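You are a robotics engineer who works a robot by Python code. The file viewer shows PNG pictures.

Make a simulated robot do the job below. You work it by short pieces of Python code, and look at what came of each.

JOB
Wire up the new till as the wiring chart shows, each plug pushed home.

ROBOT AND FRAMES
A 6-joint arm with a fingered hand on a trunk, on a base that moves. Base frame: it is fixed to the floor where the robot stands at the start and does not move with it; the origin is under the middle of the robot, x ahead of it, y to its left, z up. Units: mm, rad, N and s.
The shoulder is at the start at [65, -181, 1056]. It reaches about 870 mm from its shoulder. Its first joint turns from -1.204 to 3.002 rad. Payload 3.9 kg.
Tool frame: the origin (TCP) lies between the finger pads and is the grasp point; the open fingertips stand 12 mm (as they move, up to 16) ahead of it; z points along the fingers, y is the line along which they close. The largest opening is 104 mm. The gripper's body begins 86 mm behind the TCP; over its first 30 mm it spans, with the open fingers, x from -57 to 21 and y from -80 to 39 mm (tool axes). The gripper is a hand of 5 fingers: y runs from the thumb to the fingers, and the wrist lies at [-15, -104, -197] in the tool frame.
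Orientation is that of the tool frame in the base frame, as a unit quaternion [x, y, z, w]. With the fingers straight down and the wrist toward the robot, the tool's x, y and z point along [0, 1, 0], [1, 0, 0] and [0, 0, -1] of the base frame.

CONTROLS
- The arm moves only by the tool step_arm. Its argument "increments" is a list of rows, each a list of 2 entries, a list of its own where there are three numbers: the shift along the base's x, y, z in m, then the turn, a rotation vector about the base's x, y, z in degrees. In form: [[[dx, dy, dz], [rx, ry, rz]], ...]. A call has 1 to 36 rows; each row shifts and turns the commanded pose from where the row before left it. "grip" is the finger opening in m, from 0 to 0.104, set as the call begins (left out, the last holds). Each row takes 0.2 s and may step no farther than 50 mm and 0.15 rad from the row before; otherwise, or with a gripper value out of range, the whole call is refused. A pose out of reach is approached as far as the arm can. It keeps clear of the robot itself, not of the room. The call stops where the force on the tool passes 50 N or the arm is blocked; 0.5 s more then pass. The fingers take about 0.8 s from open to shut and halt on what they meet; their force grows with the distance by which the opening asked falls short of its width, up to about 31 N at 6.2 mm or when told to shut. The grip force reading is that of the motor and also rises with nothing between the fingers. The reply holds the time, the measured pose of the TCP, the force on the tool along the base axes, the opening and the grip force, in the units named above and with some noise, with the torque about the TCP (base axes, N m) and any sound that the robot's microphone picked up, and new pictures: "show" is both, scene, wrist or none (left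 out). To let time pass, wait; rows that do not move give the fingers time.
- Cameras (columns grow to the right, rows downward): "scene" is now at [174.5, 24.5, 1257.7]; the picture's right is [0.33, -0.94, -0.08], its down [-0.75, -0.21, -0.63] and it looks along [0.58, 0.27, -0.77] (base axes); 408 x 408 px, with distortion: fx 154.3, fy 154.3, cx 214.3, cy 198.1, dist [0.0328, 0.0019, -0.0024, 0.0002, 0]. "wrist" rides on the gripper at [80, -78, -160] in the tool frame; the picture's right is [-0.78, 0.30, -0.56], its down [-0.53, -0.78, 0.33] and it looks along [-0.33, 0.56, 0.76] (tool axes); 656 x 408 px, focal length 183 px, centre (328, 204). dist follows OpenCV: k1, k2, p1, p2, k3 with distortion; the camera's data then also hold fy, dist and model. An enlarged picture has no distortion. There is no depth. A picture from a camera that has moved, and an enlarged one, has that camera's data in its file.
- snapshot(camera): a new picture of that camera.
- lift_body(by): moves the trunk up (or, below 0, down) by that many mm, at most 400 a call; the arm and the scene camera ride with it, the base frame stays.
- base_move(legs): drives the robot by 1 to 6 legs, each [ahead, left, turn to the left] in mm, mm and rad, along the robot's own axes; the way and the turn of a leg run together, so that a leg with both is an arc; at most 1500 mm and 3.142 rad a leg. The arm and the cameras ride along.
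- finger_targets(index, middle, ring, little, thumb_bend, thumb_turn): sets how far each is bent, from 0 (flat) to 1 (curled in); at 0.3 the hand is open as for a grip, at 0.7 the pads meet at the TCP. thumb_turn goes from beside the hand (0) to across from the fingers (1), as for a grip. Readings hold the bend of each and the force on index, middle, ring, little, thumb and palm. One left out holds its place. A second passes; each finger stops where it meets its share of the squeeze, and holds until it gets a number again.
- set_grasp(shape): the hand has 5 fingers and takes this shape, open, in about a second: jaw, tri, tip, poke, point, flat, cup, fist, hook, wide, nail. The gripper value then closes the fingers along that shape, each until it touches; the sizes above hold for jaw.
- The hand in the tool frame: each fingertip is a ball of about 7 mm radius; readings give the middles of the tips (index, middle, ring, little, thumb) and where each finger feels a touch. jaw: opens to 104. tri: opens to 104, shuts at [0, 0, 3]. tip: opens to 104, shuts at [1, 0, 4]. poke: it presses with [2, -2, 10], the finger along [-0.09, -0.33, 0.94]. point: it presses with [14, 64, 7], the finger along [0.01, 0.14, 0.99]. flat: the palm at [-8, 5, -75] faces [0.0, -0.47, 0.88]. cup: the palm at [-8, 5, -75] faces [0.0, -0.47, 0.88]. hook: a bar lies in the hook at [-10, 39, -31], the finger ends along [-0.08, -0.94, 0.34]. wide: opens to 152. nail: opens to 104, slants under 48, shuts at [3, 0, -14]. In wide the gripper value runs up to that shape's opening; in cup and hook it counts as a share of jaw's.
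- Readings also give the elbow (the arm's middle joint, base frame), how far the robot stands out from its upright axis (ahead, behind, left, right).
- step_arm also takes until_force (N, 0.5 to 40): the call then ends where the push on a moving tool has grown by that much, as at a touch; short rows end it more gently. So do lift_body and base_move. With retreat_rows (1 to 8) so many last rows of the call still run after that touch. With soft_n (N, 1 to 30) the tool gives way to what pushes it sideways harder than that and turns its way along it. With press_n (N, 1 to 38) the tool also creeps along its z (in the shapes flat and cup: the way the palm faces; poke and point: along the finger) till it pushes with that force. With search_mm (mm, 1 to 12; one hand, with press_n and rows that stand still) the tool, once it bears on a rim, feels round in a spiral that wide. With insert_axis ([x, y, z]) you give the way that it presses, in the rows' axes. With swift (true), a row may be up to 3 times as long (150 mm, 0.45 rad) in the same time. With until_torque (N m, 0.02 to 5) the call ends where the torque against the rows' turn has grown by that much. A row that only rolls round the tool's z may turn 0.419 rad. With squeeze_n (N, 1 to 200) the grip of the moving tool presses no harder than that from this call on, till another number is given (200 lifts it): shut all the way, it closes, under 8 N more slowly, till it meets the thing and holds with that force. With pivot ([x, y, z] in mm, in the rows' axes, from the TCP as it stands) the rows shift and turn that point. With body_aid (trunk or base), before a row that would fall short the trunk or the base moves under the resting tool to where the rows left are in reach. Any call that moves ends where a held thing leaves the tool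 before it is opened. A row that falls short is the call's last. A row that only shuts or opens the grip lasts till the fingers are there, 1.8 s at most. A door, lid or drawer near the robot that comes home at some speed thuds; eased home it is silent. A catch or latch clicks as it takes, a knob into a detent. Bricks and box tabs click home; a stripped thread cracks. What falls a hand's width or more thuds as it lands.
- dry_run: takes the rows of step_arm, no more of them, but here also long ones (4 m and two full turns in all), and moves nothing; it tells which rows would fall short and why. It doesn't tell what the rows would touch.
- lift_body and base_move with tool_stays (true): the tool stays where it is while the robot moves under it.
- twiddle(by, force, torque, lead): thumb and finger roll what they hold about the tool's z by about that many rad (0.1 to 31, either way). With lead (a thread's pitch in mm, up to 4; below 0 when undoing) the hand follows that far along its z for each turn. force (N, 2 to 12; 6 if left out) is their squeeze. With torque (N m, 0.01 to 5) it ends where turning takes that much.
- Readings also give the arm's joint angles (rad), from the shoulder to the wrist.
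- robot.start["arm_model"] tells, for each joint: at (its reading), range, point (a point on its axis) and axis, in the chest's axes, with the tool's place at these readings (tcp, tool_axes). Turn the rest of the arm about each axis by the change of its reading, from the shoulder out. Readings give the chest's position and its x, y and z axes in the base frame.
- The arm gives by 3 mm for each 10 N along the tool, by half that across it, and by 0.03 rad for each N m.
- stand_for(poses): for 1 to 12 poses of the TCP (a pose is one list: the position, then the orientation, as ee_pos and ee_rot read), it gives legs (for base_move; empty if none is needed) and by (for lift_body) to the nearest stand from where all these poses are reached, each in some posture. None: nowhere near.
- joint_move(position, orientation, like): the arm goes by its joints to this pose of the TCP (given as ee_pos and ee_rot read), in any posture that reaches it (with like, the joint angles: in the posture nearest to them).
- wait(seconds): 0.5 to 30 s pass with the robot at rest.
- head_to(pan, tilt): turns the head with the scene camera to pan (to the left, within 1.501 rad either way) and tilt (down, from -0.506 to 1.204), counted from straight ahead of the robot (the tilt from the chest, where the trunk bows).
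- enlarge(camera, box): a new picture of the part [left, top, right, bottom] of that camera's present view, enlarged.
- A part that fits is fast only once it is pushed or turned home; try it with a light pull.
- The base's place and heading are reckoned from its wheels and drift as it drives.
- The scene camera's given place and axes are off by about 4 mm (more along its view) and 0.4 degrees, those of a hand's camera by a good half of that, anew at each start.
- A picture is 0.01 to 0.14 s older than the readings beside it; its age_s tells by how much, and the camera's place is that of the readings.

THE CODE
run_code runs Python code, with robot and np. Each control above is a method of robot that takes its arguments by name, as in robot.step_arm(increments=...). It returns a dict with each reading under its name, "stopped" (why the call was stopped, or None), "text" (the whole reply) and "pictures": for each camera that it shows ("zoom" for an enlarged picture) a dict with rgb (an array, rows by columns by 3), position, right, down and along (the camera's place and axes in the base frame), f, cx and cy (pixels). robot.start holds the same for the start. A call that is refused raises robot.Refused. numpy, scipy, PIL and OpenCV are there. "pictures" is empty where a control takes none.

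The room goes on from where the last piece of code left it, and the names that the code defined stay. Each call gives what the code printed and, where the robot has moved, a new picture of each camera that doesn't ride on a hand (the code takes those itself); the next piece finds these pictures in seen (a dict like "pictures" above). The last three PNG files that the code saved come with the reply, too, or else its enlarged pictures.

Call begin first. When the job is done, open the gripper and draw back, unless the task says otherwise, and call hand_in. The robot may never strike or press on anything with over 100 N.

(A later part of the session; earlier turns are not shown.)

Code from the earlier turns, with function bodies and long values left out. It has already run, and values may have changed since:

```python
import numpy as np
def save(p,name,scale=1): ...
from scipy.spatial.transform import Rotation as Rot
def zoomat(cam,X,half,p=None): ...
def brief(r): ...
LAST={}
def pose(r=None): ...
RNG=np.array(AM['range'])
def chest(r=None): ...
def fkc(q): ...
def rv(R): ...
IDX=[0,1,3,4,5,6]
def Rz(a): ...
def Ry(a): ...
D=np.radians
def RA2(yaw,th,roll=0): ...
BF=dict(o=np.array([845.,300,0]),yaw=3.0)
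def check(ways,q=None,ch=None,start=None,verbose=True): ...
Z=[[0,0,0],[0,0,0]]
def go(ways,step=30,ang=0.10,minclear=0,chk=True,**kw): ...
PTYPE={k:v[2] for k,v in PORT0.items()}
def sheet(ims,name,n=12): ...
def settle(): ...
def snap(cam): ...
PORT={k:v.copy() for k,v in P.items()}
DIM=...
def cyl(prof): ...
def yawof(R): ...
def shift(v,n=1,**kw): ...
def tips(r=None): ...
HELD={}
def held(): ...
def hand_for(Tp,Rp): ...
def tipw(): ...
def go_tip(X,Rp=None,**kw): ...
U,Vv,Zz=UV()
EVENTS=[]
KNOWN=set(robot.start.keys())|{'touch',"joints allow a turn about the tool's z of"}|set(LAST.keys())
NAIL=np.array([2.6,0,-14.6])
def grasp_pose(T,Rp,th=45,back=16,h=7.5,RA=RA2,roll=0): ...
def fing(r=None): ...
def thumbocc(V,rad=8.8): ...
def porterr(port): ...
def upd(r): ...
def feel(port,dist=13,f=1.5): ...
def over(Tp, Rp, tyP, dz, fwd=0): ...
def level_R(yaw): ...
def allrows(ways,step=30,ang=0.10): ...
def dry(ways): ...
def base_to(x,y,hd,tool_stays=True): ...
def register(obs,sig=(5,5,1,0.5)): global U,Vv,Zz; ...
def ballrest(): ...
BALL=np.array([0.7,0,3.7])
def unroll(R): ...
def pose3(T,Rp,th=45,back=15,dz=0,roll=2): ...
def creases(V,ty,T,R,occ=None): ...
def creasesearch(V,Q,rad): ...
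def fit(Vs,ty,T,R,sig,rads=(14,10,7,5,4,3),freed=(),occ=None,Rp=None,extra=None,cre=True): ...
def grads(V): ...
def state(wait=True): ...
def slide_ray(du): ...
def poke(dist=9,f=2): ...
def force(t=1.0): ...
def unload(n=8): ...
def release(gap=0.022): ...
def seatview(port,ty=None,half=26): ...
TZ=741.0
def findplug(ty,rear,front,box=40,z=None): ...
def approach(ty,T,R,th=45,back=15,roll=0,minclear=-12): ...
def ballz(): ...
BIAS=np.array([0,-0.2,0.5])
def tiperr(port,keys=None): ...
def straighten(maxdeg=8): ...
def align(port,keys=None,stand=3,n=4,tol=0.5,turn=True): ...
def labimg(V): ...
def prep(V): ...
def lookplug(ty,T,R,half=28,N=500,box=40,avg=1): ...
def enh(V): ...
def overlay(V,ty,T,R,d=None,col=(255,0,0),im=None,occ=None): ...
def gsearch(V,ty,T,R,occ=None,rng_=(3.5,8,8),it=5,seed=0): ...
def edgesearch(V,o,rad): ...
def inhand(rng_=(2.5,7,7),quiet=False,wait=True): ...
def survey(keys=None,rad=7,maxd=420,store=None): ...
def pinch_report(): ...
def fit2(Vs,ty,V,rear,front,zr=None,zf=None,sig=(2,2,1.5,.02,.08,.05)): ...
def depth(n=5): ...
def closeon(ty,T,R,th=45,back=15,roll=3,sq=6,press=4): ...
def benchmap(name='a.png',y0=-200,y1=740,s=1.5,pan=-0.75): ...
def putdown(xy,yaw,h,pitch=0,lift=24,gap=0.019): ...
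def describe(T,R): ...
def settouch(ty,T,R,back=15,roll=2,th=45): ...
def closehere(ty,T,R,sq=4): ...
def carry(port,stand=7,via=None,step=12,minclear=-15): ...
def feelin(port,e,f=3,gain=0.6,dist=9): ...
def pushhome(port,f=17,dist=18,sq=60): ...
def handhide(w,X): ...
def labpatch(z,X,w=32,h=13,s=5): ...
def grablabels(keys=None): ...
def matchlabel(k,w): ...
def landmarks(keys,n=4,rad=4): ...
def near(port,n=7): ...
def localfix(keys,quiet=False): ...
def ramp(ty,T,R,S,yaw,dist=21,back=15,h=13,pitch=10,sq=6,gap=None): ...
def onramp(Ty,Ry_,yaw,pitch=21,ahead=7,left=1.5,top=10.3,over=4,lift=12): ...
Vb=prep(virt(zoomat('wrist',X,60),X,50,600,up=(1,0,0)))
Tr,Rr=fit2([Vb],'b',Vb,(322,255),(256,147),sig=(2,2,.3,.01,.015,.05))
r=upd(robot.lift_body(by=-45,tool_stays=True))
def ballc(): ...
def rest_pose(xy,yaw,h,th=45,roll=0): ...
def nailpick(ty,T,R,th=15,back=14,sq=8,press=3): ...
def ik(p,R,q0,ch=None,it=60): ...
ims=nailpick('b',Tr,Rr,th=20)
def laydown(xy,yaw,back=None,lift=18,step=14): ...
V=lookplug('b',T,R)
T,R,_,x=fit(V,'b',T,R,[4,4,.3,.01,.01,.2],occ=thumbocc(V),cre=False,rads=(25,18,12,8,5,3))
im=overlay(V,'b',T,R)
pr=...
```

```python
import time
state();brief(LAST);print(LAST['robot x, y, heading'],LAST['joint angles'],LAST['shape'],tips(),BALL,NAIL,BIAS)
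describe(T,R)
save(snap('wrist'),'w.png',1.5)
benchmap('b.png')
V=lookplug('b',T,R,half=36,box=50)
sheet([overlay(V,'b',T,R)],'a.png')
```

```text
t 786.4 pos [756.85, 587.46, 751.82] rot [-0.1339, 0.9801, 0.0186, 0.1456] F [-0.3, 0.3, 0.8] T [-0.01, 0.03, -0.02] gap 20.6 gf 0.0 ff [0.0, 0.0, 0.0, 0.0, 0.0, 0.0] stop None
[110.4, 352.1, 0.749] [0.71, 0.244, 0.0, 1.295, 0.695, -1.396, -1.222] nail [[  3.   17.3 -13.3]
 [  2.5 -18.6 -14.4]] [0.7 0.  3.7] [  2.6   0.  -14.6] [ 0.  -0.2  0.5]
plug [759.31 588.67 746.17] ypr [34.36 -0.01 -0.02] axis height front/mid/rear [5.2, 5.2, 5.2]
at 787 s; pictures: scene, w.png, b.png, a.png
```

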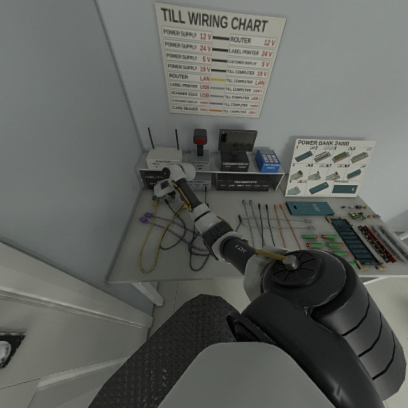

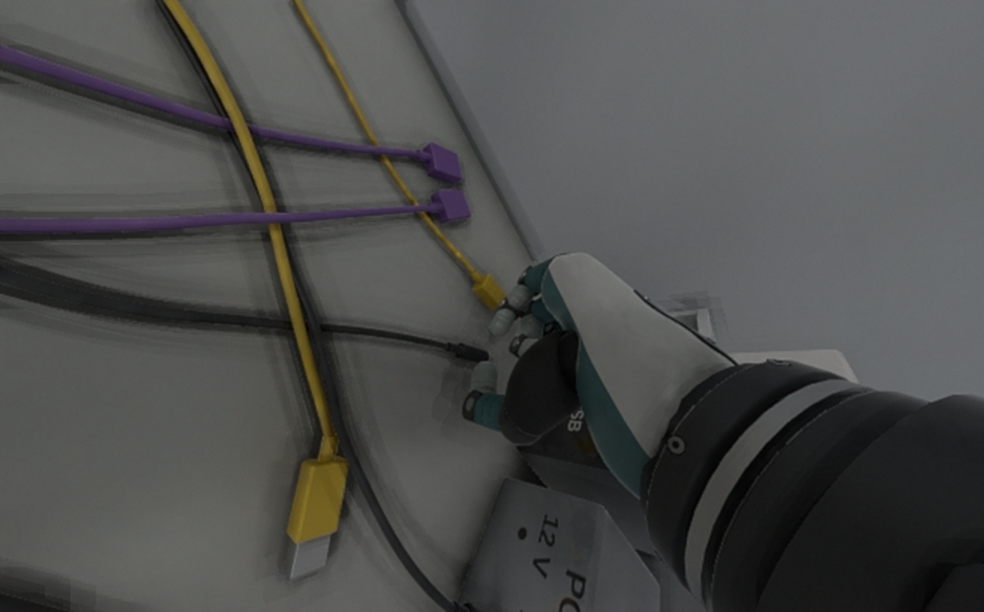

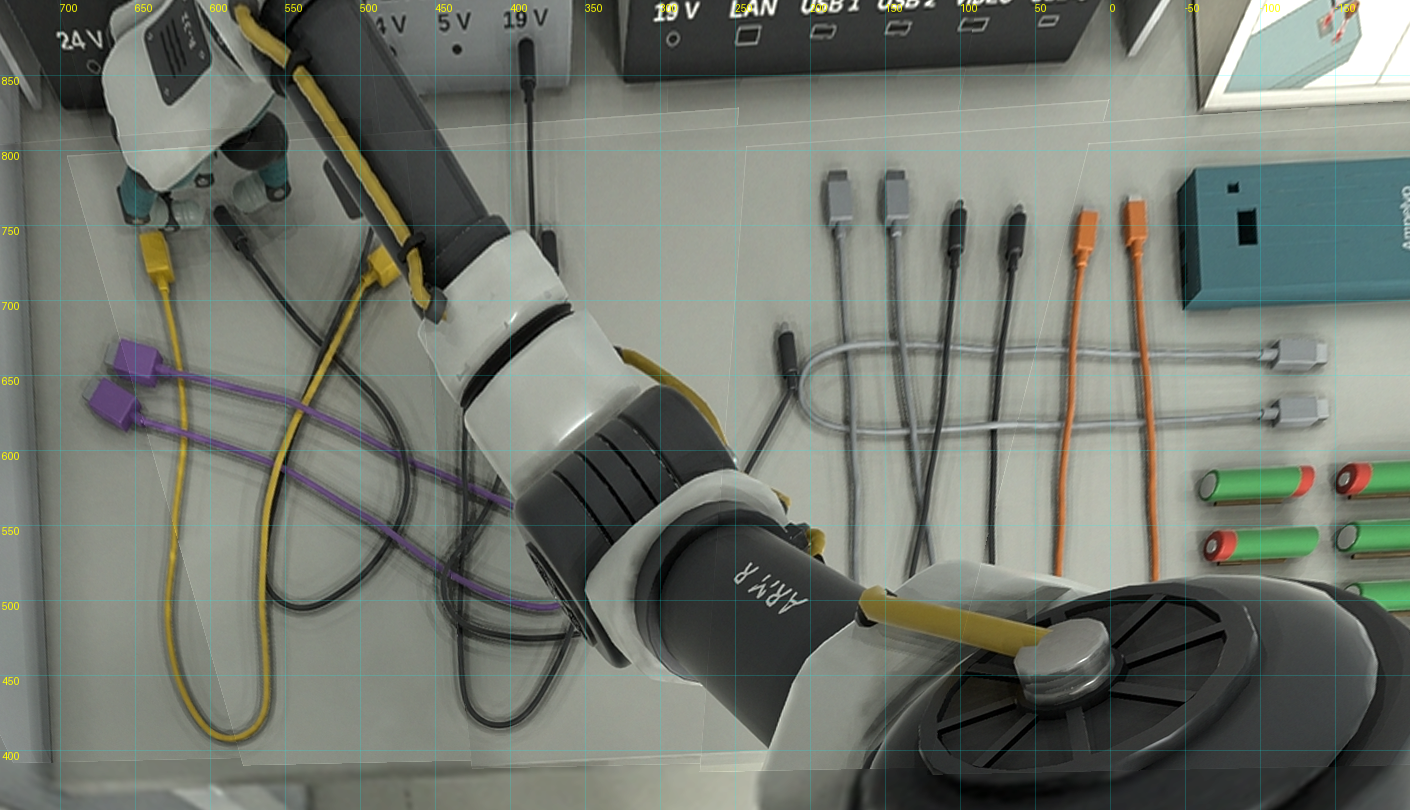

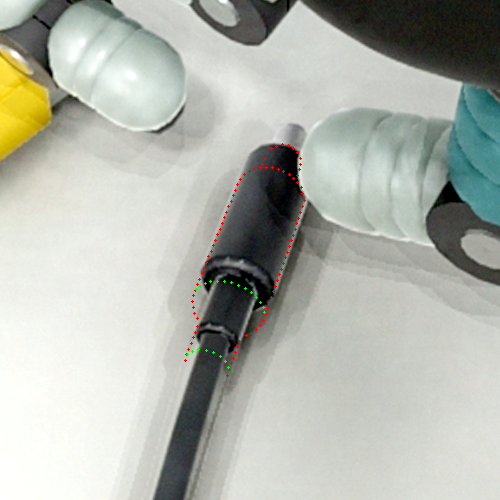

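```python
T0=T+R[:,0]*4.5
V=lookplug('b',T0,R)
T,R,_,x=fit(V,'b',T0,R,[2,2,.3,.01,.01,.05],occ=thumbocc(V));describe(T,R);print(x)
im=overlay(V,'b',T,R)
for th in (5,8,10,12):
    pg,Rg=grasp_pose(T,R,th,20,7.5,RA2,0)
    print(th,check([(pg+[0,0,15],Rg),(pg,Rg)],verbose=False), dry([(pg+[0,0,15],Rg),(pg,Rg)]).split('\n')[0])
sheet([im],'a.png')
```

```text
plug [762.69 590.74 747.25] ypr [34.38 -2.07  0.04] axis height front/mid/rear [6.2, 5.7, 5.3]
[-0.52 -0.21  0.36  0.   -0.04  0.  ]
5 ((-12.5, 'wristback', 'upper'), np.float64(0.3950031718708842), array([ 1.05,  0.25,  0.  ,  0.66,  0.79, -1.56, -1.63])) every row is in reach
8 ((-4.3, 'wristback', 'upper'), np.float64(0.4026077962577781), array([ 0.97,  0.26,  0.  ,  0.8 ,  0.82, -1.57, -1.61])) every row is in reach
10 ((1.2, 'wristback', 'upper'), np.float64(0.41348297903528053), array([ 0.93,  0.26,  0.  ,  0.88,  0.83, -1.56, -1.6 ])) every row is in reach
12 ((5.3, 'hand8', 'table'), np.float64(0.42759244507857175), array([ 0.89,  0.27,  0.  ,  0.94,  0.84, -1.54, -1.6 ])) every row is in reach
at 787 s; pictures: scene, a.png
```

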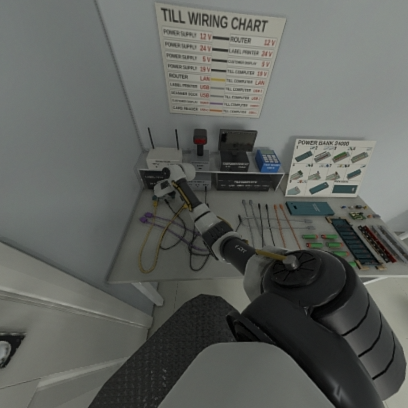

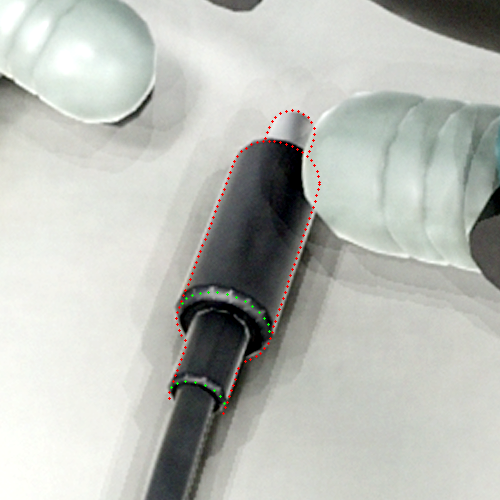

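```python
R=Rz(D(yawof(R)));T[2]=TZ+5.3
pg,Rg=grasp_pose(T,R,11,19,7.5,RA2,0)
go([(pg+[0,0,17],Rg)],minclear=-5);settle();state()
V=lookplug('b',T,R);T,R,_,x=fit(V,'b',T,R,[1,2,.3,.01,.01,.05],occ=thumbocc(V));describe(T,R);im0=overlay(V,'b',T,R)
closeon('b',T,R,th=11,back=19,roll=0,sq=6,press=3)
depth(2)
im1,V=inhand(rng_=(4,8,8))
sheet([im0,im1],'a.png')
```

```text
plug [761.63 590.89 746.75] ypr [34.28 -0.55  0.07] axis height front/mid/rear [5.8, 5.6, 5.5]
  >> 792.5 stopped in row 7: the force on the tool changed by as much as was asked; the commanded pos {}
t 795.3 gap 5.5 gf 5.9 ff [9.4, 0.0, 0.0, 0.0, 4.5, 0.0] tips [[4.4, 8.9, -13.9], [1.4, -12.5, -16.1]] touch [4.7, 7.5, -9.0] [3.3, -6.9, -13.0]
ball z [6.1, 8.9]
touch [[4.8, 6.8, -8.4], [2.9, -7.2, -13.2]] depth [-11.5  -15.11] mean -13.31 gf 6.2
in hand: score 0.68 pinch [-17.77   0.35   2.25] ypr [36.67 -0.52 -0.06] moved [ 1.3 -0.2  0.6  2.6  0. ]
at 797 s; pictures: scene, a.png
```

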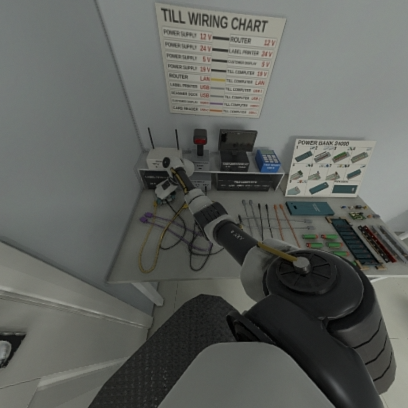

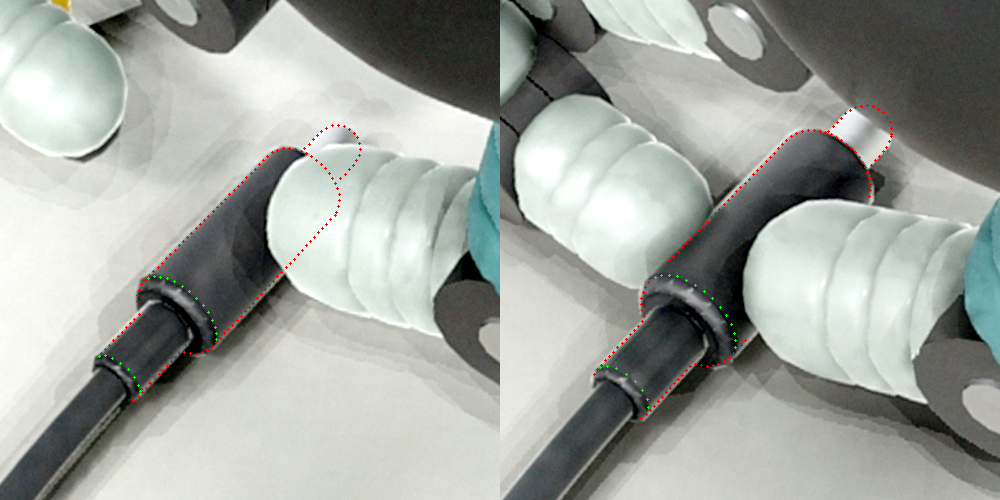

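```python
T,R=held();T[2]=TZ+5.3;R=Rz(D(yawof(R)))
upd(robot.step_arm(increments=[Z]*2,grip=0.0195));shift([0,0,7],2,hold=1);state();print(tips(),ballz())
V=lookplug('b',T,R);T,R,_,x=fit(V,'b',T,R,[1,2,.3,.01,.01,.05],occ=thumbocc(V));describe(T,R);im0=overlay(V,'b',T,R)
pg,Rg=grasp_pose(T,R,12,19,7.5,RA2,5);print(check([(pg,Rg)]))
closeon('b',T,R,th=12,back=19,roll=5,sq=6,press=3)
im1,V=inhand(rng_=(4,8,8));fing();print(ballz())
sheet([im0,im1],'a.png')
```

```text
[[  2.8  17.7 -14.3]
 [  2.3 -18.  -15.5]] [13.6, 15.0]
plug [763.71 589.62 746.3 ] ypr [37.23  0.04 -0.03] axis height front/mid/rear [5.3, 5.3, 5.3]
check: clear (-12.0, 'wristback', 'upper') margin 0.46 q6 1.54 q [ 0.96  0.29  0.    0.78  0.94 -1.54 -1.72]
((-12.0, 'wristback', 'upper'), np.float64(0.45957582637965233), array([ 0.96,  0.29,  0.  ,  0.78,  0.94, -1.54, -1.72]))
  >> 801.0  {'the wrist leant on something, up to 28 N': ''}
  >> 803.2  {'the wrist leant on something, up to 38 N': '', 'hardest press of base, trunk or arm so far': '38 N'}
  >> 803.8  {'the wrist leant on something, up to 39 N': '', 'hardest press of base, trunk or arm so far': '39 N'}
  >> 805.6  {'the wrist leant on something, up to 42 N': '', 'hardest press of base, trunk or arm so far': '42 N'}
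t 805.6 gap 6.4 gf 5.6 ff [7.6, 0.0, 0.0, 0.1, 6.8, 0.1] tips [[3.9, 9.7, -13.5], [1.7, -11.8, -16.0]] touch [3.2, 3.8, -10.7] [3.4, -7.7, -14.0]
ball z [6.4, 7.4]
  >> 806.1  {'the wrist leant on something, up to 38 N': '', 'hardest press of base, trunk or arm so far': '42 N'}
in hand: score 0.64 pinch [-20.05   0.11   2.21] ypr [40.15 -0.81 -0.1 ] moved [ 0.5  0.5 -1.   2.9  0. ]
t 806.1 gap 6.3 gf 6.0 ff [7.5, 0.0, 0.0, 0.0, 6.1, 0.0] tips [[3.9, 9.7, -13.5], [1.7, -11.8, -16.0]] touch [3.5, 3.7, -10.0] [2.5, -7.7, -13.8]
[6.4, 7.4]
at 806 s; hardest press of base, trunk or arm so far: 42 N; pictures: scene, a.png
```

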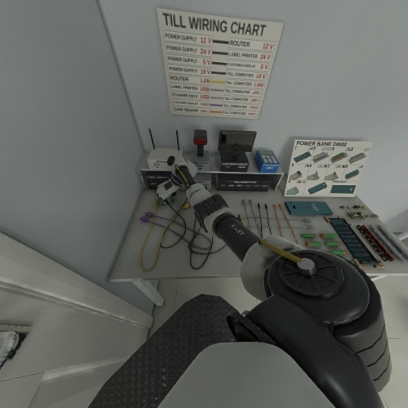

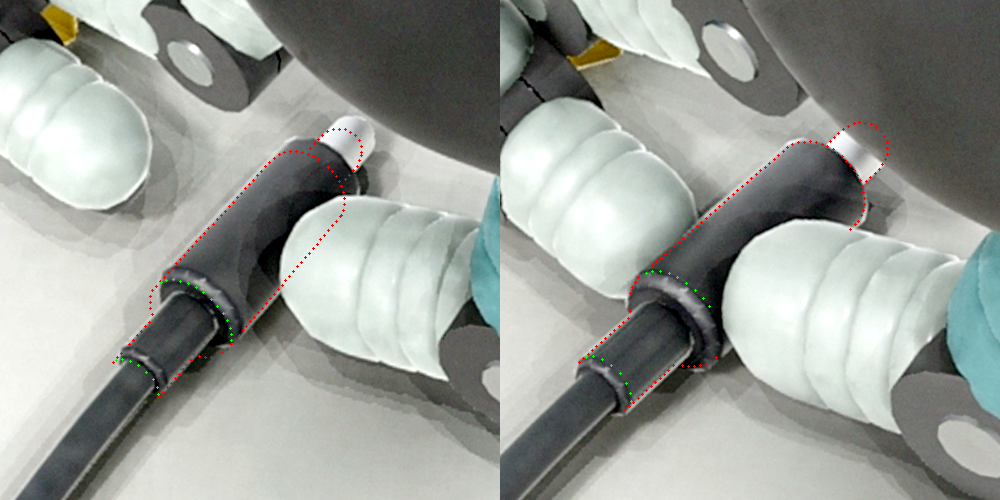

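```python
def upd(r):
    LAST.clear();LAST.update(r)
    ex=[k for k in r if k not in KNOWN and not k.startswith('stopped') and not k.startswith('hardest')]
    if r.get('stopped') or ex:
        msg=(r['time_s'],(r.get('stopped') or '')[:90],{k:r[k] for k in ex});EVENTS.append(msg);print('  >>',*msg)
        if GUARD[0] and any('leant' in k for k in ex): raise RuntimeError('arm leans on something')
    return r
GUARD=[False]
p,Rm=pose();c=p+Rm@tips().mean(0)
Rn=RA2(36,28,3);pn=c+[0,0,0.5]-Rn@tips().mean(0)
Rh=RA2(36,19,4);ph=c-Rh@tips().mean(0)
check([(ph,Rh),(pn,Rn)])
go([(ph,Rh),(pn,Rn)],chk=False,ang=0.07);state();brief(LAST);fing();print(ballz())
GUARD[0]=True
HELD['T'],HELD['R']=(lambda p2,R2:(R2.T@((p+Rm@HELD['T'])-p2),R2.T@Rm@HELD['R']))(*pose())
im1,V=inhand(rng_=(4,8,8))
z=zoomat('scene',[860,590,900],50);save(z,'b.png')
sheet([im1],'a.png')
```

```text
check: clear (1.0, 'hand8', 'table') margin 0.52 q6 1.35 q [ 0.71  0.32  0.    1.16  0.99 -1.35 -1.73]
  >> 807.7  {'the wrist leant on something, up to 38 N': ''}
t 808.2 pos [758.35, 587.01, 733.93] rot [-0.2908, 0.9262, 0.0977, 0.2193] F [-0.8, -0.7, 12.2] T [-0.06, 0.13, 0.05] gap 8.0 gf 6.1 ff [17.6, 0.0, 0.0, 0.0, 8.7, 0.1] stop None
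t 808.2 gap 8.0 gf 6.1 ff [17.6, 0.0, 0.0, 0.0, 8.7, 0.1] tips [[4.2, 8.9, -15.2], [1.7, -12.5, -17.6]] touch [5.5, 3.9, -10.0] [3.3, -7.1, -14.3]
[4.9, 7.0]
in hand: score 0.52 pinch [-16.88  -0.74   1.81] ypr [41.98 -4.43 -0.06] moved [4.2 2.6 1.1 1.3 0. ]
at 809 s; hardest press of base, trunk or arm so far: 42 N; pictures: scene, b.png, a.png
```

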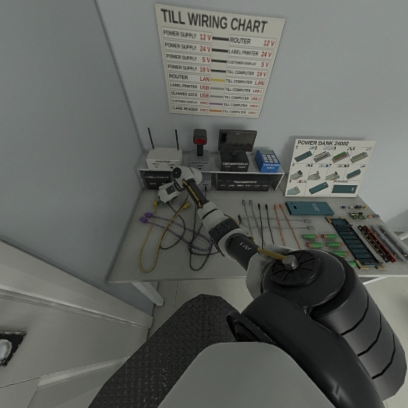

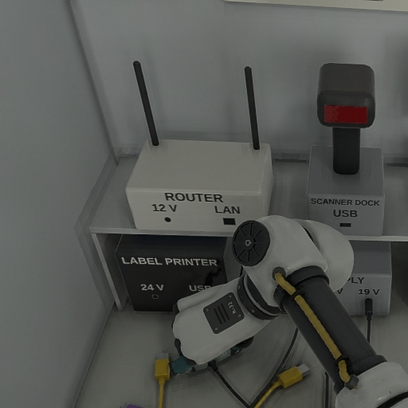

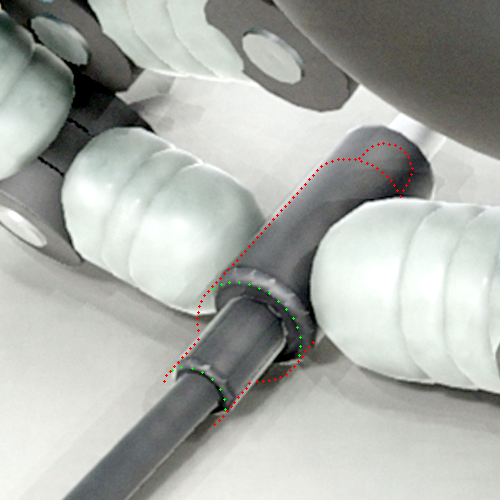

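```python
shift([0,0,4],2,hold=1);state();fing();print(ballz(),LAST['wrist_force'])
p,Rm=pose();c=p+Rm@tips().mean(0)
Rp=Rz(D(40))@Ry(D(-12));Tp=c+Rp[:,0]*20-Rp[:,2]*1
HELD['T'],HELD['R']=Rm.T@(Tp-p),Rm.T@Rp
im1,V=inhand(rng_=(4,10,8));im2,V=inhand(rng_=(2,5,5))
sheet([im1,im2],'a.png')
```

```text
t 809.9 gap 7.0 gf 6.4 ff [11.5, 0.0, 0.0, 0.1, 6.1, 0.0] tips [[3.3, 9.3, -14.1], [1.8, -12.6, -16.3]] touch [4.3, 4.5, -10.3] [3.1, -7.3, -15.8]
[5.0, 6.4] [-0.1, -0.2, 5.4]
in hand: score 0.69 pinch [-19.17   0.06   1.03] ypr [ 35.95 -12.03   0.99] moved [-0.9 -0.1 -0.6 -4.2  0. ]
in hand: score 0.71 pinch [-19.41   0.04   0.8 ] ypr [ 35.93 -12.03   1.05] moved [-0.   0.  -0.3 -0.1  0. ]
at 811 s; hardest press of base, trunk or arm so far: 42 N; pictures: scene, a.png
```

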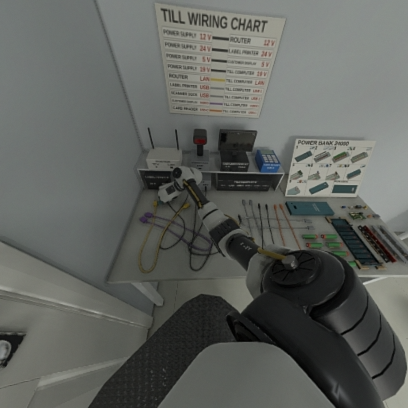

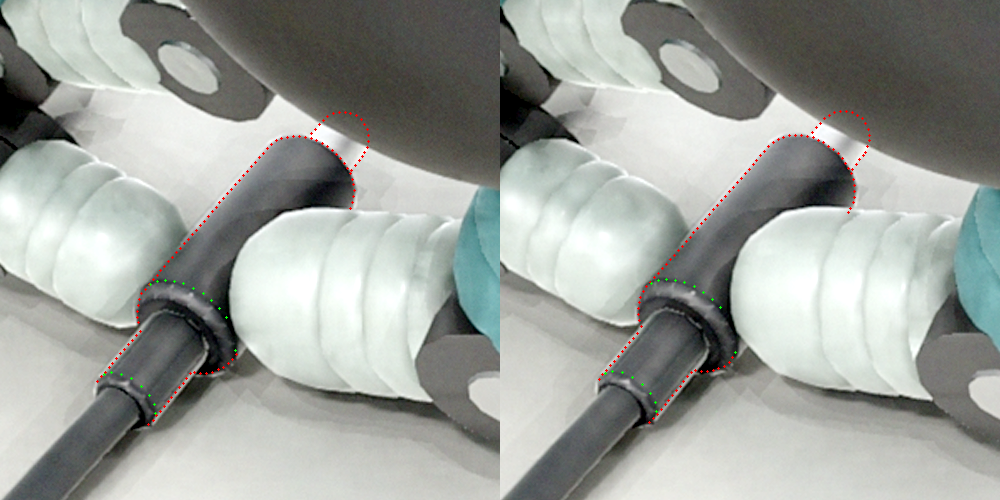

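```python
def swivel(th,yaw,roll=3,dz=0,ang=0.05,keep=0.5):
    p,Rm=pose();t=tips().mean(0);c=p+Rm@t;Tp,Rp=held()
    Rn=RA2(yaw,th,roll);w=rv(Rn@Rm.T);n=max(1,int(np.ceil(np.linalg.norm(w)/0.12)))
    ways=[]
    for i in range(1,n+1):
        Ri=Rot.from_rotvec(w*i/n).as_matrix()@Rm;ways.append((c+[0,0,dz*i/n]-Ri@t,Ri))
    go(ways,ang=ang,minclear=-8);state();p2,R2=pose();c2=p2+R2@tips().mean(0)
    Rk=Rot.from_rotvec(w*keep).as_matrix();HELD['T'],HELD['R']=R2.T@(c2+Rk@(Tp-c)-p2),R2.T@Rk@Rp
    fing();print('balls',ballz(),'F',LAST['wrist_force'])
def threl():
    a=HELD['R'][:,0];return float(np.degrees(np.arctan2(a[2],-a[0])))
upd(robot.step_arm(increments=[Z],grip=0.0,squeeze_n=3))
swivel(43,36,dz=0.7)
im1,V=inhand(rng_=(3,12,8));print('threl',threl())
sheet([im1],'a.png')
```

```text
t 813.7 gap 6.6 gf 3.6 ff [8.3, 0.0, 0.0, 0.0, 4.1, 0.0] tips [[3.3, 9.3, -14.1], [2.5, -12.4, -16.0]] touch [4.9, 4.0, -9.0] [2.6, -6.4, -13.5]
balls [7.9, 8.7] F [-1.5, 0.2, 6.8]
in hand: score 0.87 pinch [-20.22  -0.02   0.67] ypr [ 35.3  -10.42   1.29] moved [-0.2 -1.1  9.2 -0.9  0. ]
threl 32.40571586011266
at 814 s; hardest press of base, trunk or arm so far: 42 N; pictures: scene, a.png
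```

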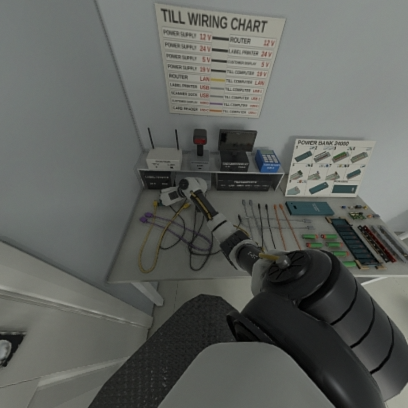

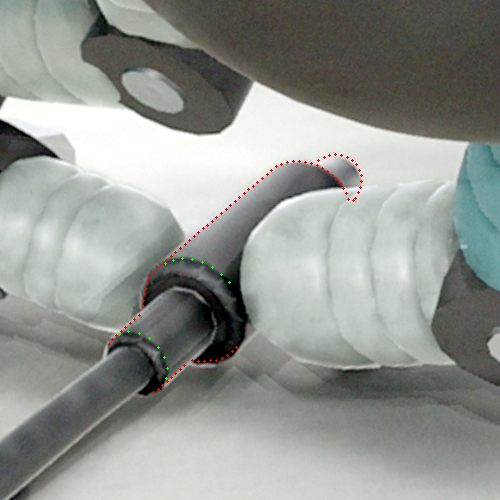

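```python
swivel(53,35,dz=1.0,keep=0.1)
im1,V=inhand(rng_=(3,8,8));print('threl',threl())
swivel(62,35,dz=0.8,keep=0.1)
im2,V=inhand(rng_=(3,8,8));print('threl',threl())
sheet([im1,im2],'a.png')
```

```text
t 815.7 gap 6.6 gf 2.8 ff [4.9, 0.0, 0.0, 0.1, 3.1, 0.0] tips [[2.9, 10.8, -13.1], [2.5, -12.4, -16.0]] touch [5.2, 5.4, -9.9] [3.7, -6.9, -13.6]
balls [5.5, 6.4] F [-1.4, -0.2, 3.1]
in hand: score 0.89 pinch [-20.98   0.34   0.79] ypr [32.72 -6.93  1.54] moved [ 0.4 -0.5  4.8 -2.1  0. ]
threl 45.560246780959645
check: clear (-30.2, 'cam', 'table') margin 0.77 q6 0.81 q [ 0.37  0.37  0.    1.49  1.21 -0.81 -2.12]
Traceback (most recent call last):
  File "code127", line 4, in <module>
    swivel(62,35,dz=0.8,keep=0.1)
    ~~~~~~^^^^^^^^^^^^^^^^^^^^^^^
  File "code126", line 8, in swivel
    go(ways,ang=ang,minclear=-8);state();p2,R2=pose();c2=p2+R2@tips().mean(0)
    ~~^^^^^^^^^^^^^^^^^^^^^^^^^^
  File "code14", line 55, in go
    check(ways);raise RuntimeError('check failed')
                ^^^^^^^^^^^^^^^^^^^^^^^^^^^^^^^^^^
RuntimeError: check failed
at 816 s; hardest press of base, trunk or arm so far: 42 N; pictures: scene, 1862_zoom.png
```

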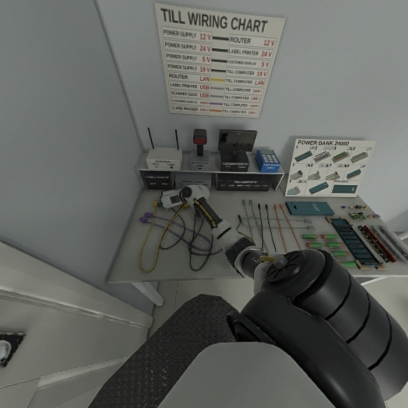

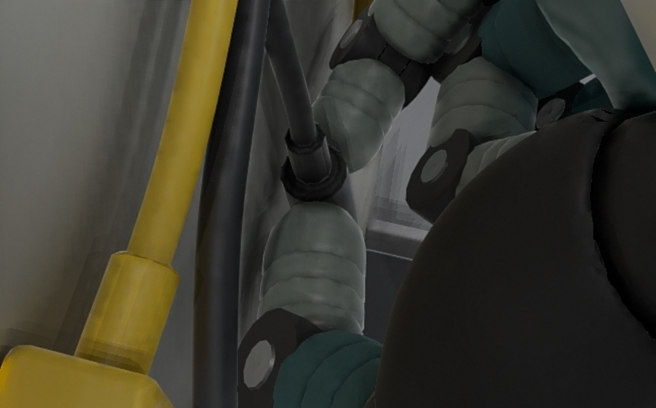

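```python
upd(robot.step_arm(increments=[Z]*2,grip=0.0,squeeze_n=16));fing()
shift([0,0,18],3,hold=1);fing()
im1,V=inhand(rng_=(3,8,8));print('threl',threl())
Rp=level_R(BF['yaw'])
for s in (-7,0,9.2):
    pn,Rn=hand_for(PORT['P24']+U*(s-9.2),Rp);print(s,check([(pn,Rn)],verbose=False))
sheet([im1],'a.png')
```

```text
t 817.1 gap 5.7 gf 15.8 ff [24.3, 0.0, 0.1, 0.0, 13.5, 0.0] tips [[9.1, 8.3, -13.3], [0.6, -11.1, -15.8]] touch [6.2, 4.4, -11.2] [3.3, -5.9, -12.5]
t 818.5 gap 4.8 gf 10.5 ff [8.7, 0.1, 0.0, 0.0, 8.8, 0.0] tips [[3.8, 9.2, -13.0], [3.9, -11.5, -14.9]] touch [2.8, 4.3, -9.7] [2.8, -7.8, -10.1]
in hand: score 0.83 pinch [-20.27  -0.01   1.56] ypr [30.47 -8.7   1.9 ] moved [-0.7  2.4 -1.  -1.8  0. ]
threl 43.684674415970974
-7 ((8.1, 'hand10', 'wall'), np.float64(0.44737384273104286), array([ 0.74,  0.05,  0.  ,  1.14,  0.28, -0.84, -1.29]))
0 ((5.4, 'hand11', 'lower'), np.float64(0.45584828115101755), array([ 0.76,  0.05,  0.  ,  1.1 ,  0.29, -0.83, -1.31]))
9.2 ((-3.8, 'hand11', 'lower'), np.float64(0.4665178972990788), array([ 0.79,  0.07,  0.  ,  1.05,  0.31, -0.81, -1.32]))
at 819 s; hardest press of base, trunk or arm so far: 42 N; pictures: scene, a.png
```

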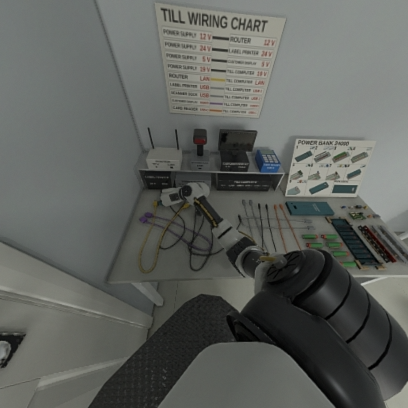

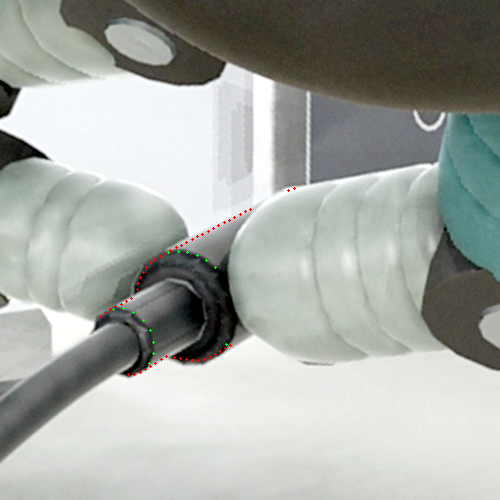

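```python
carry('P24',stand=7,minclear=-5)
im1,e=tiperr('P24');print('threl',threl());fing()
save(snap('wrist'),'w.png',1.5)
sheet([im1],'a.png')
```

```text
t 822.2 gap 4.1 gf 15.5 ff [13.5, 0.0, 0.0, 0.0, 13.2, 0.0] tips [[4.3, 9.5, -13.0], [2.4, -11.9, -15.6]] touch [1.4, 4.1, -8.5] [2.5, -7.1, -10.0]
in hand: score 0.67 pinch [-20.9    0.22   2.35] ypr [ 4.05 -0.73 -1.67] moved [ 0.7  0.1 -0.2  1.2  0. ]
in hand: score 0.61 pinch [-21.01   0.07   2.38] ypr [ 4.42 -0.86 -1.75] moved [-0.1  0.   0.1  0.8  0. ]
  local ['PUSB'] [ 0.   -0.95  0.09] rms 0.02
  tip error [-5.9   0.89 -2.09]
threl 42.972949135492954
t 822.7 gap 4.0 gf 16.3 ff [13.5, 0.0, 0.0, 0.0, 13.2, 0.0] tips [[4.3, 9.5, -13.0], [2.4, -11.9, -15.6]] touch [1.9, 3.9, -8.8] [2.7, -7.3, -9.5]
at 823 s; hardest press of base, trunk or arm so far: 42 N; pictures: scene, w.png, a.png
```

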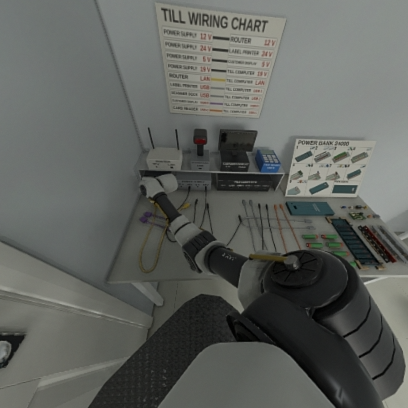

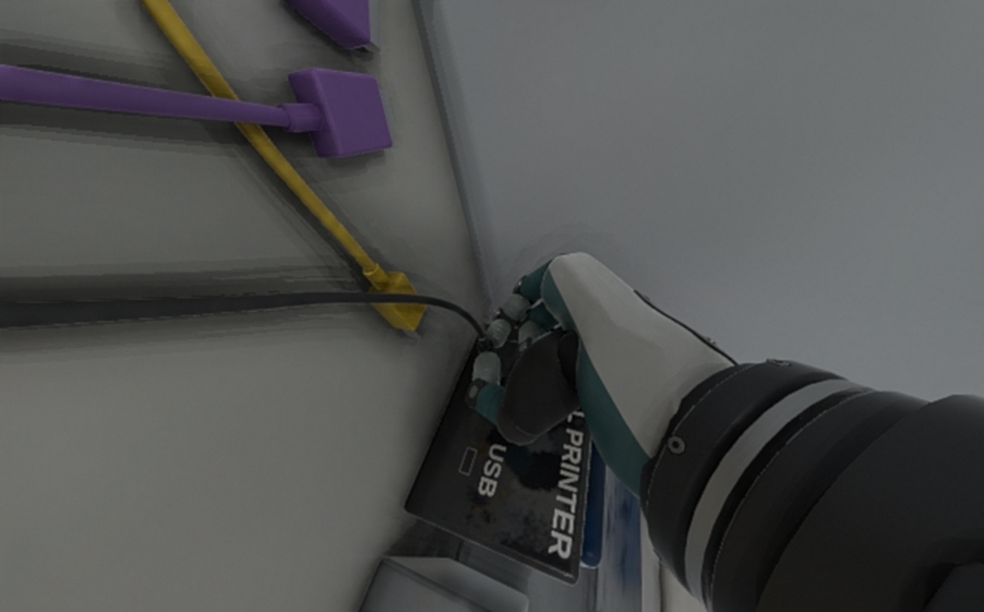

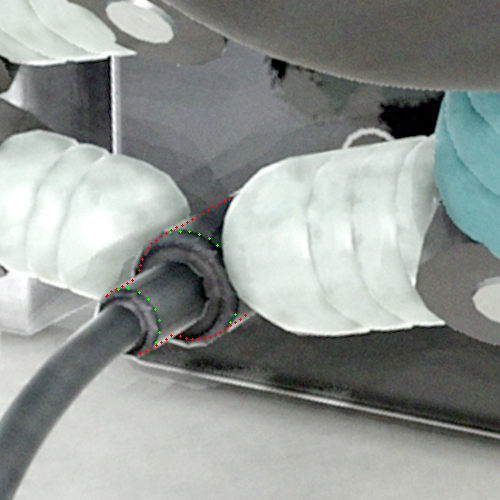

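```python
def align(port,keys=None,stand=3,n=3,tol=0.9,turn=True,gain=0.75,e=None,im=None):
    for i in range(n):
        if e is None or i>0: im,e=tiperr(port,keys)
        if HELD['score']<0.45: sheet([im],'a.png');raise RuntimeError('poor fit')
        Rp=straighten();ang=np.degrees(np.linalg.norm(rv(Rp@held()[1].T)))
        if (np.hypot(e[1],e[2])<tol and abs(e[0]+stand)<2 and (ang<3 or not turn)) or i==n-1: break
        X=tipw()-U*(e[0]+stand)-gain*(Vv*e[1]+Zz*e[2])
        go_tip(X,Rp if (turn and ang>2) else held()[1],chk=False,step=4,ang=0.04);upd(robot.step_arm(increments=[Z]))
    return im,e
im1,e=align('P24',e=e,im=im1);fing()
sheet([im1],'a.png')
```

```text
in hand: score 0.66 pinch [-20.34  -0.13   2.8 ] ypr [ 4.69 -0.83 -1.8 ] moved [ 0.3 -0.2 -0.1  0.1  0. ]
in hand: score 0.65 pinch [-20.24  -0.07   2.77] ypr [ 4.66 -0.81 -1.89] moved [0.  0.  0.1 0.1 0. ]
  local ['PUSB'] [-0.03  0.09 -0.34] rms 0.01
  tip error [-3.77  0.35 -0.4 ]
t 824.1 gap 4.1 gf 15.6 ff [13.6, 0.1, 0.0, 0.0, 13.1, 0.0] tips [[2.4, 8.5, -12.9], [2.4, -11.9, -15.6]] touch [0.7, 3.8, -8.6] [1.8, -6.9, -11.0]
at 824 s; hardest press of base, trunk or arm so far: 42 N; pictures: scene, a.png
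```

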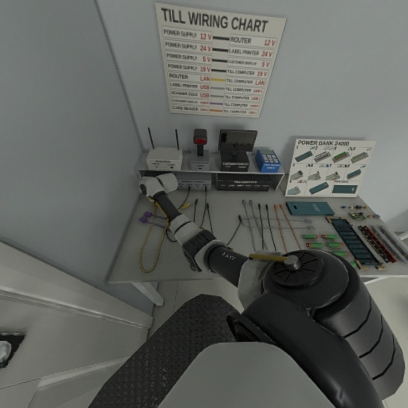

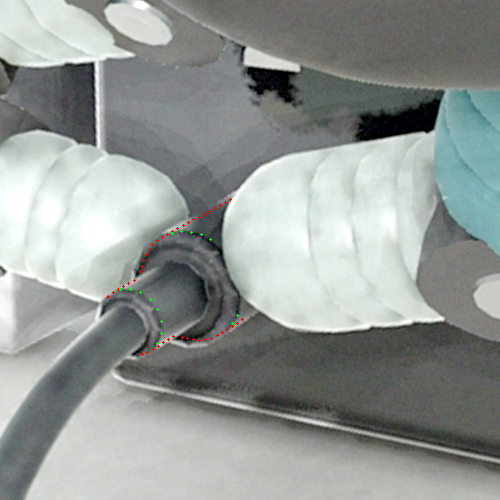

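```python
im1,e=feelin('P24',e);fing()
sheet([im1],'a.png')
```

```text
>> 827.1 stopped in row 9: the force on the tool changed by as much as was asked; the commanded pos {}
in hand: score 0.61 pinch [-17.89  -1.47   3.15] ypr [14.03  5.82 -1.38] moved [-2.2  1.1  3.9  5.1  0. ]
in hand: score 0.60 pinch [-19.53   0.64   1.93] ypr [ 4.48 -0.15 -2.08] moved [ 1.5 -0.8 -4.9 -8.3  0. ]
  local ['PUSB'] [ 0.04 -0.34  0.48] rms 0.02
  tip error [-0.32 -1.03  0.48]
  force [-1.26 -1.15 -0.32]
t 827.6 gap 4.3 gf 15.9 ff [13.5, 0.0, 0.0, 0.0, 14.2, 0.0] tips [[4.1, 9.0, -13.0], [3.0, -12.2, -16.3]] touch [2.9, 4.6, -9.4] [2.2, -6.8, -9.0]
at 828 s; hardest press of base, trunk or arm so far: 42 N; pictures: scene, a.png
```

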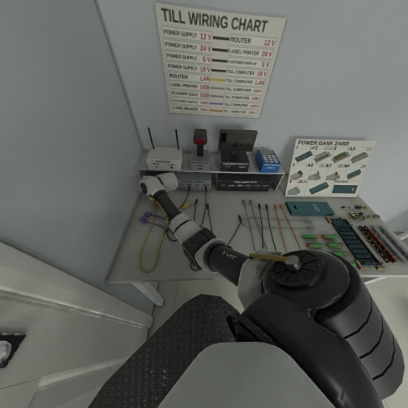

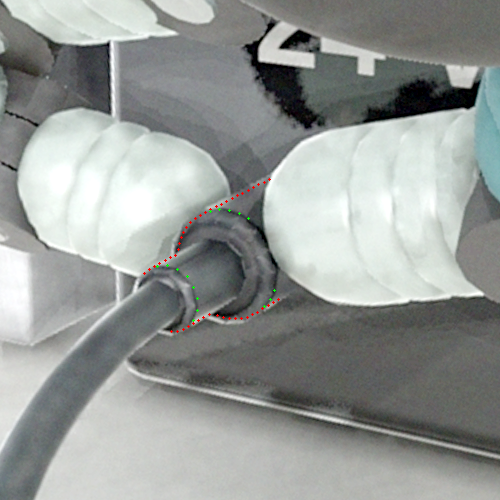

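```python
p0=pose()[0]
r=shift(U*5,7,until_force=5);print(r['wrist_force']);state();print('moved',(pose()[0]-p0)@Rz(D(BF['yaw'])))
im1,e=tiperr('P24');print(force(0.6));fing()
sheet([im1],'a.png')
```

```text
>> 829.7 stopped in row 7: the force on the tool changed by as much as was asked; the commanded pos {}
[-1.3, -1.3, -0.8]
moved [2.2  0.95 0.03]
in hand: score 0.58 pinch [-16.91  -0.85   2.98] ypr [ 8.66  3.14 -2.13] moved [-1.3  1.   3.   4.6  0. ]
in hand: score 0.57 pinch [-18.96   0.65   2.17] ypr [ 3.96 -0.05 -2.37] moved [ 1.7 -0.9 -2.3 -4.6  0. ]
  local ['PUSB'] [0.02 0.25 0.2 ] rms 0.01
  tip error [ 2.29 -1.22  0.5 ]
[-1.41 -2.57 -1.02]
t 831.3 gap 3.9 gf 16.2 ff [12.9, 0.1, 0.0, 0.0, 15.2, 0.1] tips [[3.9, 7.9, -13.4], [1.8, -12.0, -14.7]] touch [2.1, 2.5, -9.6] [1.8, -6.7, -7.9]
at 831 s; hardest press of base, trunk or arm so far: 42 N; pictures: scene, a.png
```

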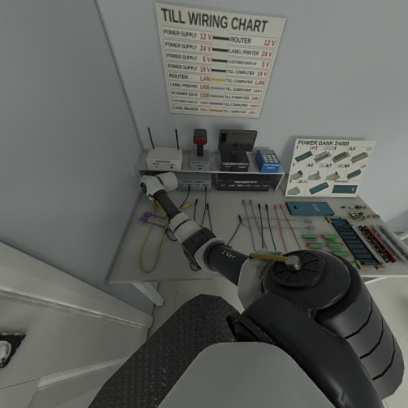

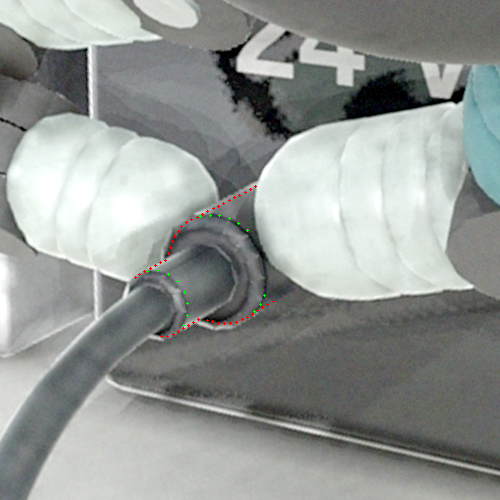

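```python
shift(-Vv*1.2-Zz*0.4,1)
ok,im1,e=pushhome('P24',f=17,dist=18,sq=60);print(ok)
sheet([im1],'a.png')
```

```text
t 832.3 gap 3.1 gf 31.5 ff [25.7, 0.0, 0.1, 0.0, 25.9, 0.0] tips [[3.9, 7.9, -13.4], [1.2, -12.0, -15.2]] touch [1.6, 4.1, -7.7] [2.5, -6.7, -8.6]
  >> 835.3 stopped in row 12: the force on the tool changed by as much as was asked; the commanded po {}
F [-3.4, 0.1, 2.3]
t 835.3 gap 1.2 gf 30.9 ff [26.8, 0.0, 0.1, 0.1, 25.5, 0.0] tips [[3.9, 7.9, -13.4], [4.1, -11.7, -15.5]] touch [3.7, 2.8, -6.6] [4.6, -6.2, -6.9]
in hand: score 0.03 pinch [-17.5   -0.53   1.76] ypr [ 5.07 -0.65 -2.15] moved [-2.4  1.  -0.   2.2  0. ]
in hand: score 0.15 pinch [-17.83   0.22   3.26] ypr [10.22 -9.31 -2.4 ] moved [ 2.3  2.  -7.9  5.5  0. ]
  local ['PUSB*'] [-0.    0.03  0.  ] rms 0.00
  tip error [4.21 2.31 3.38]
  force [-3.32 -0.18  1.29]
False
at 836 s; hardest press of base, trunk or arm so far: 42 N; pictures: scene, a.png
```

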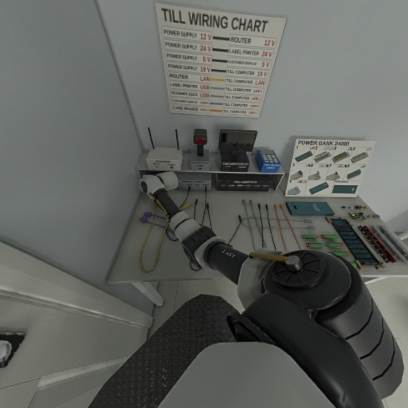

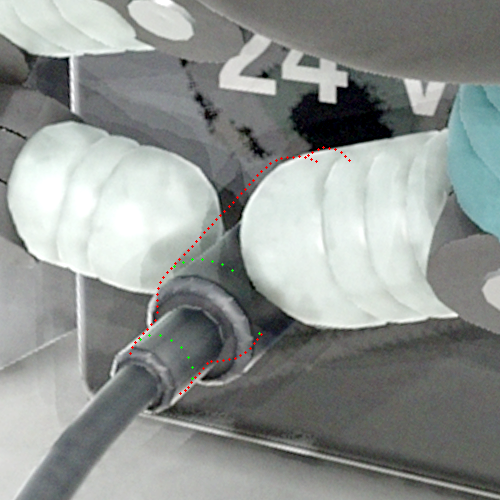

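```python
state();fing();print(force(0.6))
Rp=Rz(D(4))@Ry(D(-8));Tp=PORT['P24']+U*2.5-Rp[:,0]*9.2
V=lookplug('b',Tp,Rp,half=24,box=34);V['pol']=True;occ=thumbocc(V)
T0,R0,sc,b=gsearch(V,'b',Tp,Rp,occ,(4,10,8));print(sc,b)
T0,R0,sc,b=gsearch(V,'b',T0,R0,occ,(1,5,5));print(sc,b)
p,Rm=pose();c=p+Rm@tips().mean(0);d=T0-R0[:,0]*25-V['position'];d/=np.linalg.norm(d);y=R0[:,1]
T0=T0+d*((c-T0)@y)/(d@y)
describe(T0,R0);print('pinch',R0.T@(c-T0),'tip',(T0+R0[:,0]*9.2-PORT['P24'])@Rz(D(BF['yaw'])))
sheet([overlay(V,'b',T0,R0,occ=occ),enh(V)],'a.png')
```

```text
t 836.3 gap 1.1 gf 31.1 ff [26.4, 0.0, 0.0, 0.1, 24.8, 0.0] tips [[3.9, 7.9, -13.4], [4.0, -11.4, -14.7]] touch [3.7, 3.5, -5.7] [4.8, -6.8, -7.5]
[-2.62  1.28  0.54]
0.5751907510559382 [ 1.95 -1.79  0.46  0.44  0.  ]
0.6320326176543152 [ 0.05  0.01  0.16 -0.33  0.  ]
plug [830.4  661.35 771.16] ypr [ 4.12 -7.38 -0.02] axis height front/mid/rear [30.2, 28.2, 26.8]
pinch [-16.61   0.     5.74] tip [ 3.8  -1.53  1.42]
at 837 s; hardest press of base, trunk or arm so far: 42 N; pictures: scene, a.png
```

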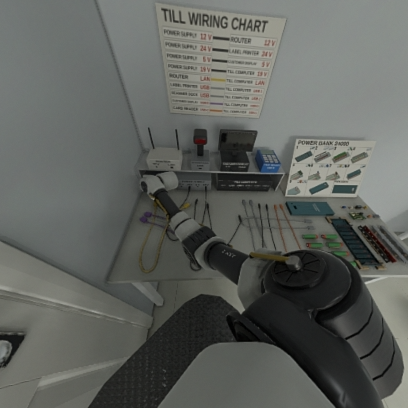

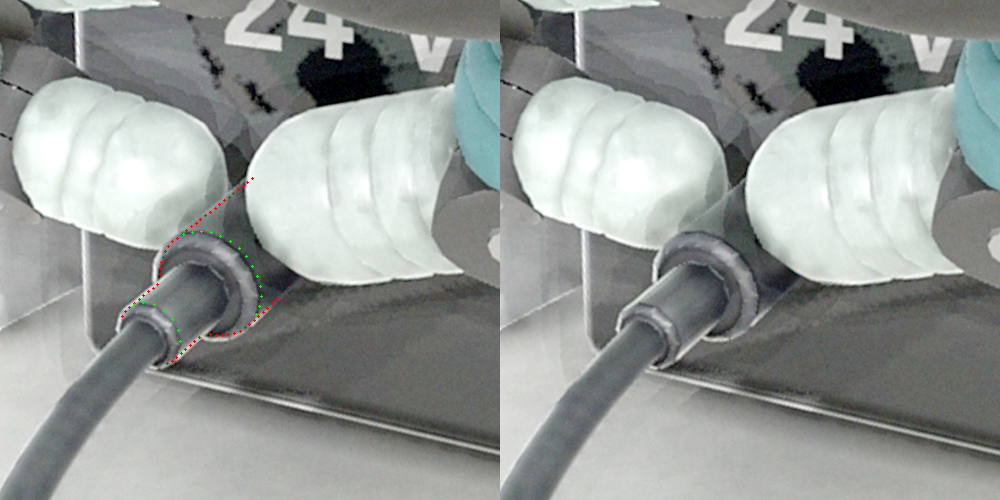

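```python
p,Rm=pose();HELD['T'],HELD['R']=Rm.T@(T0-p),Rm.T@R0
shift(Zz*2.8+Vv*0.6,3,hold=1);state();print(force(0.6));fing()
def seatfit(port,depth=4,pitch=0,rng_=(4,8,8),occ=True,quiet=False):
    ty=PTYPE[port];Lt=DIM[ty]['Lt'];Rp=Rz(D(BF['yaw']))@Ry(D(pitch));Tp=PORT[port]+U*depth-Rp[:,0]*Lt
    V=lookplug(ty,Tp,Rp,half=24,box=34);V['pol']=ty=='b';oc=thumbocc(V) if occ else None
    T0,R0,sc,b=gsearch(V,ty,Tp,Rp,oc,rng_);T0,R0,sc,b=gsearch(V,ty,T0,R0,oc,(1,4,4))
    d=T0-R0[:,0]*20-V['position'];d/=np.linalg.norm(d);tp=T0+R0[:,0]*Lt
    T0=T0+d*((PORT[port]-tp)@Vv)/(d@Vv);p,Rm=pose();c=p+Rm@tips().mean(0)
    if not quiet:print('seat %.2f'%sc,'ypr',np.degrees(Rot.from_matrix(R0).as_euler('ZYX')),'tip',(T0+R0[:,0]*Lt-PORT[port])@Rz(D(BF['yaw'])),'pinch',R0.T@(c-T0))
    return T0,R0,overlay(V,ty,T0,R0,occ=oc)
T0,R0,im=seatfit('P24',3,-3)
sheet([im],'a.png')
```

```text
[-2.64  1.39 -1.46]
t 838.9 gap 0.9 gf 30.7 ff [27.1, 0.1, 0.0, 0.1, 25.0, 0.1] tips [[3.9, 7.9, -13.4], [4.0, -11.4, -14.7]] touch [4.2, 4.2, -6.6] [5.6, -7.5, -7.3]
seat 0.63 ypr [ 4.4  -5.35 -0.11] tip [6.07 0.   0.24] pinch [-19.72   0.02   6.71]
at 839 s; hardest press of base, trunk or arm so far: 42 N; pictures: scene, a.png
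```

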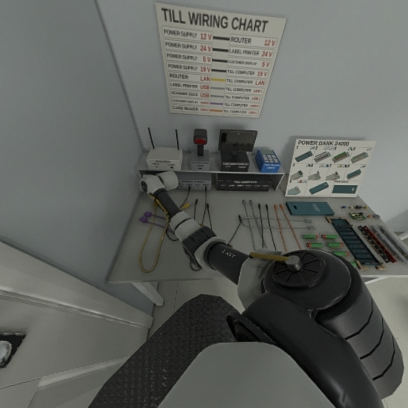

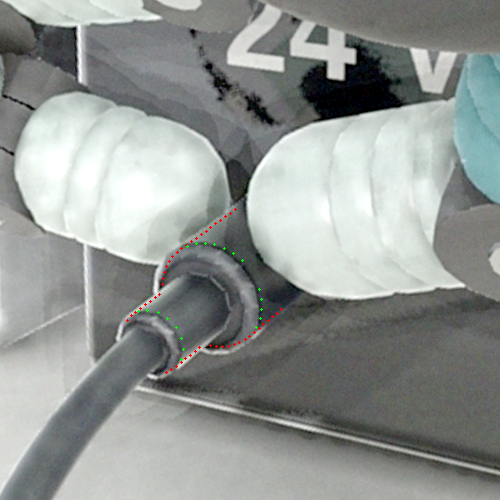

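```python
n0=len(EVENTS)
r=shift(U*14+Zz*0.8+Vv*0.5,14,until_force=15);print(r['wrist_force']);fing();state();print(force(0.6))
T0,R0,im=seatfit('P24',7,-3)
sheet([im],'a.png')
```

```text
>> 842.2 stopped in row 14: the force on the tool changed by as much as was asked; the commanded po {'heard': 'snap'}
[-3.5, -0.3, 1.0]
t 842.2 gap 0.6 gf 31.1 ff [26.2, 0.0, 0.0, 2.1, 25.4, 0.0] tips [[3.2, 7.8, -11.4], [4.0, -11.4, -14.7]] touch [5.3, 3.7, -5.9] [6.9, -5.7, -8.3]
[-2.52  2.52  0.16]
seat 0.53 ypr [ 5.06 -0.4  -0.05] tip [ 4.56 -0.   -1.21] pinch [-12.8    1.34   6.84]
at 843 s; hardest press of base, trunk or arm so far: 42 N; pictures: scene, a.png
```

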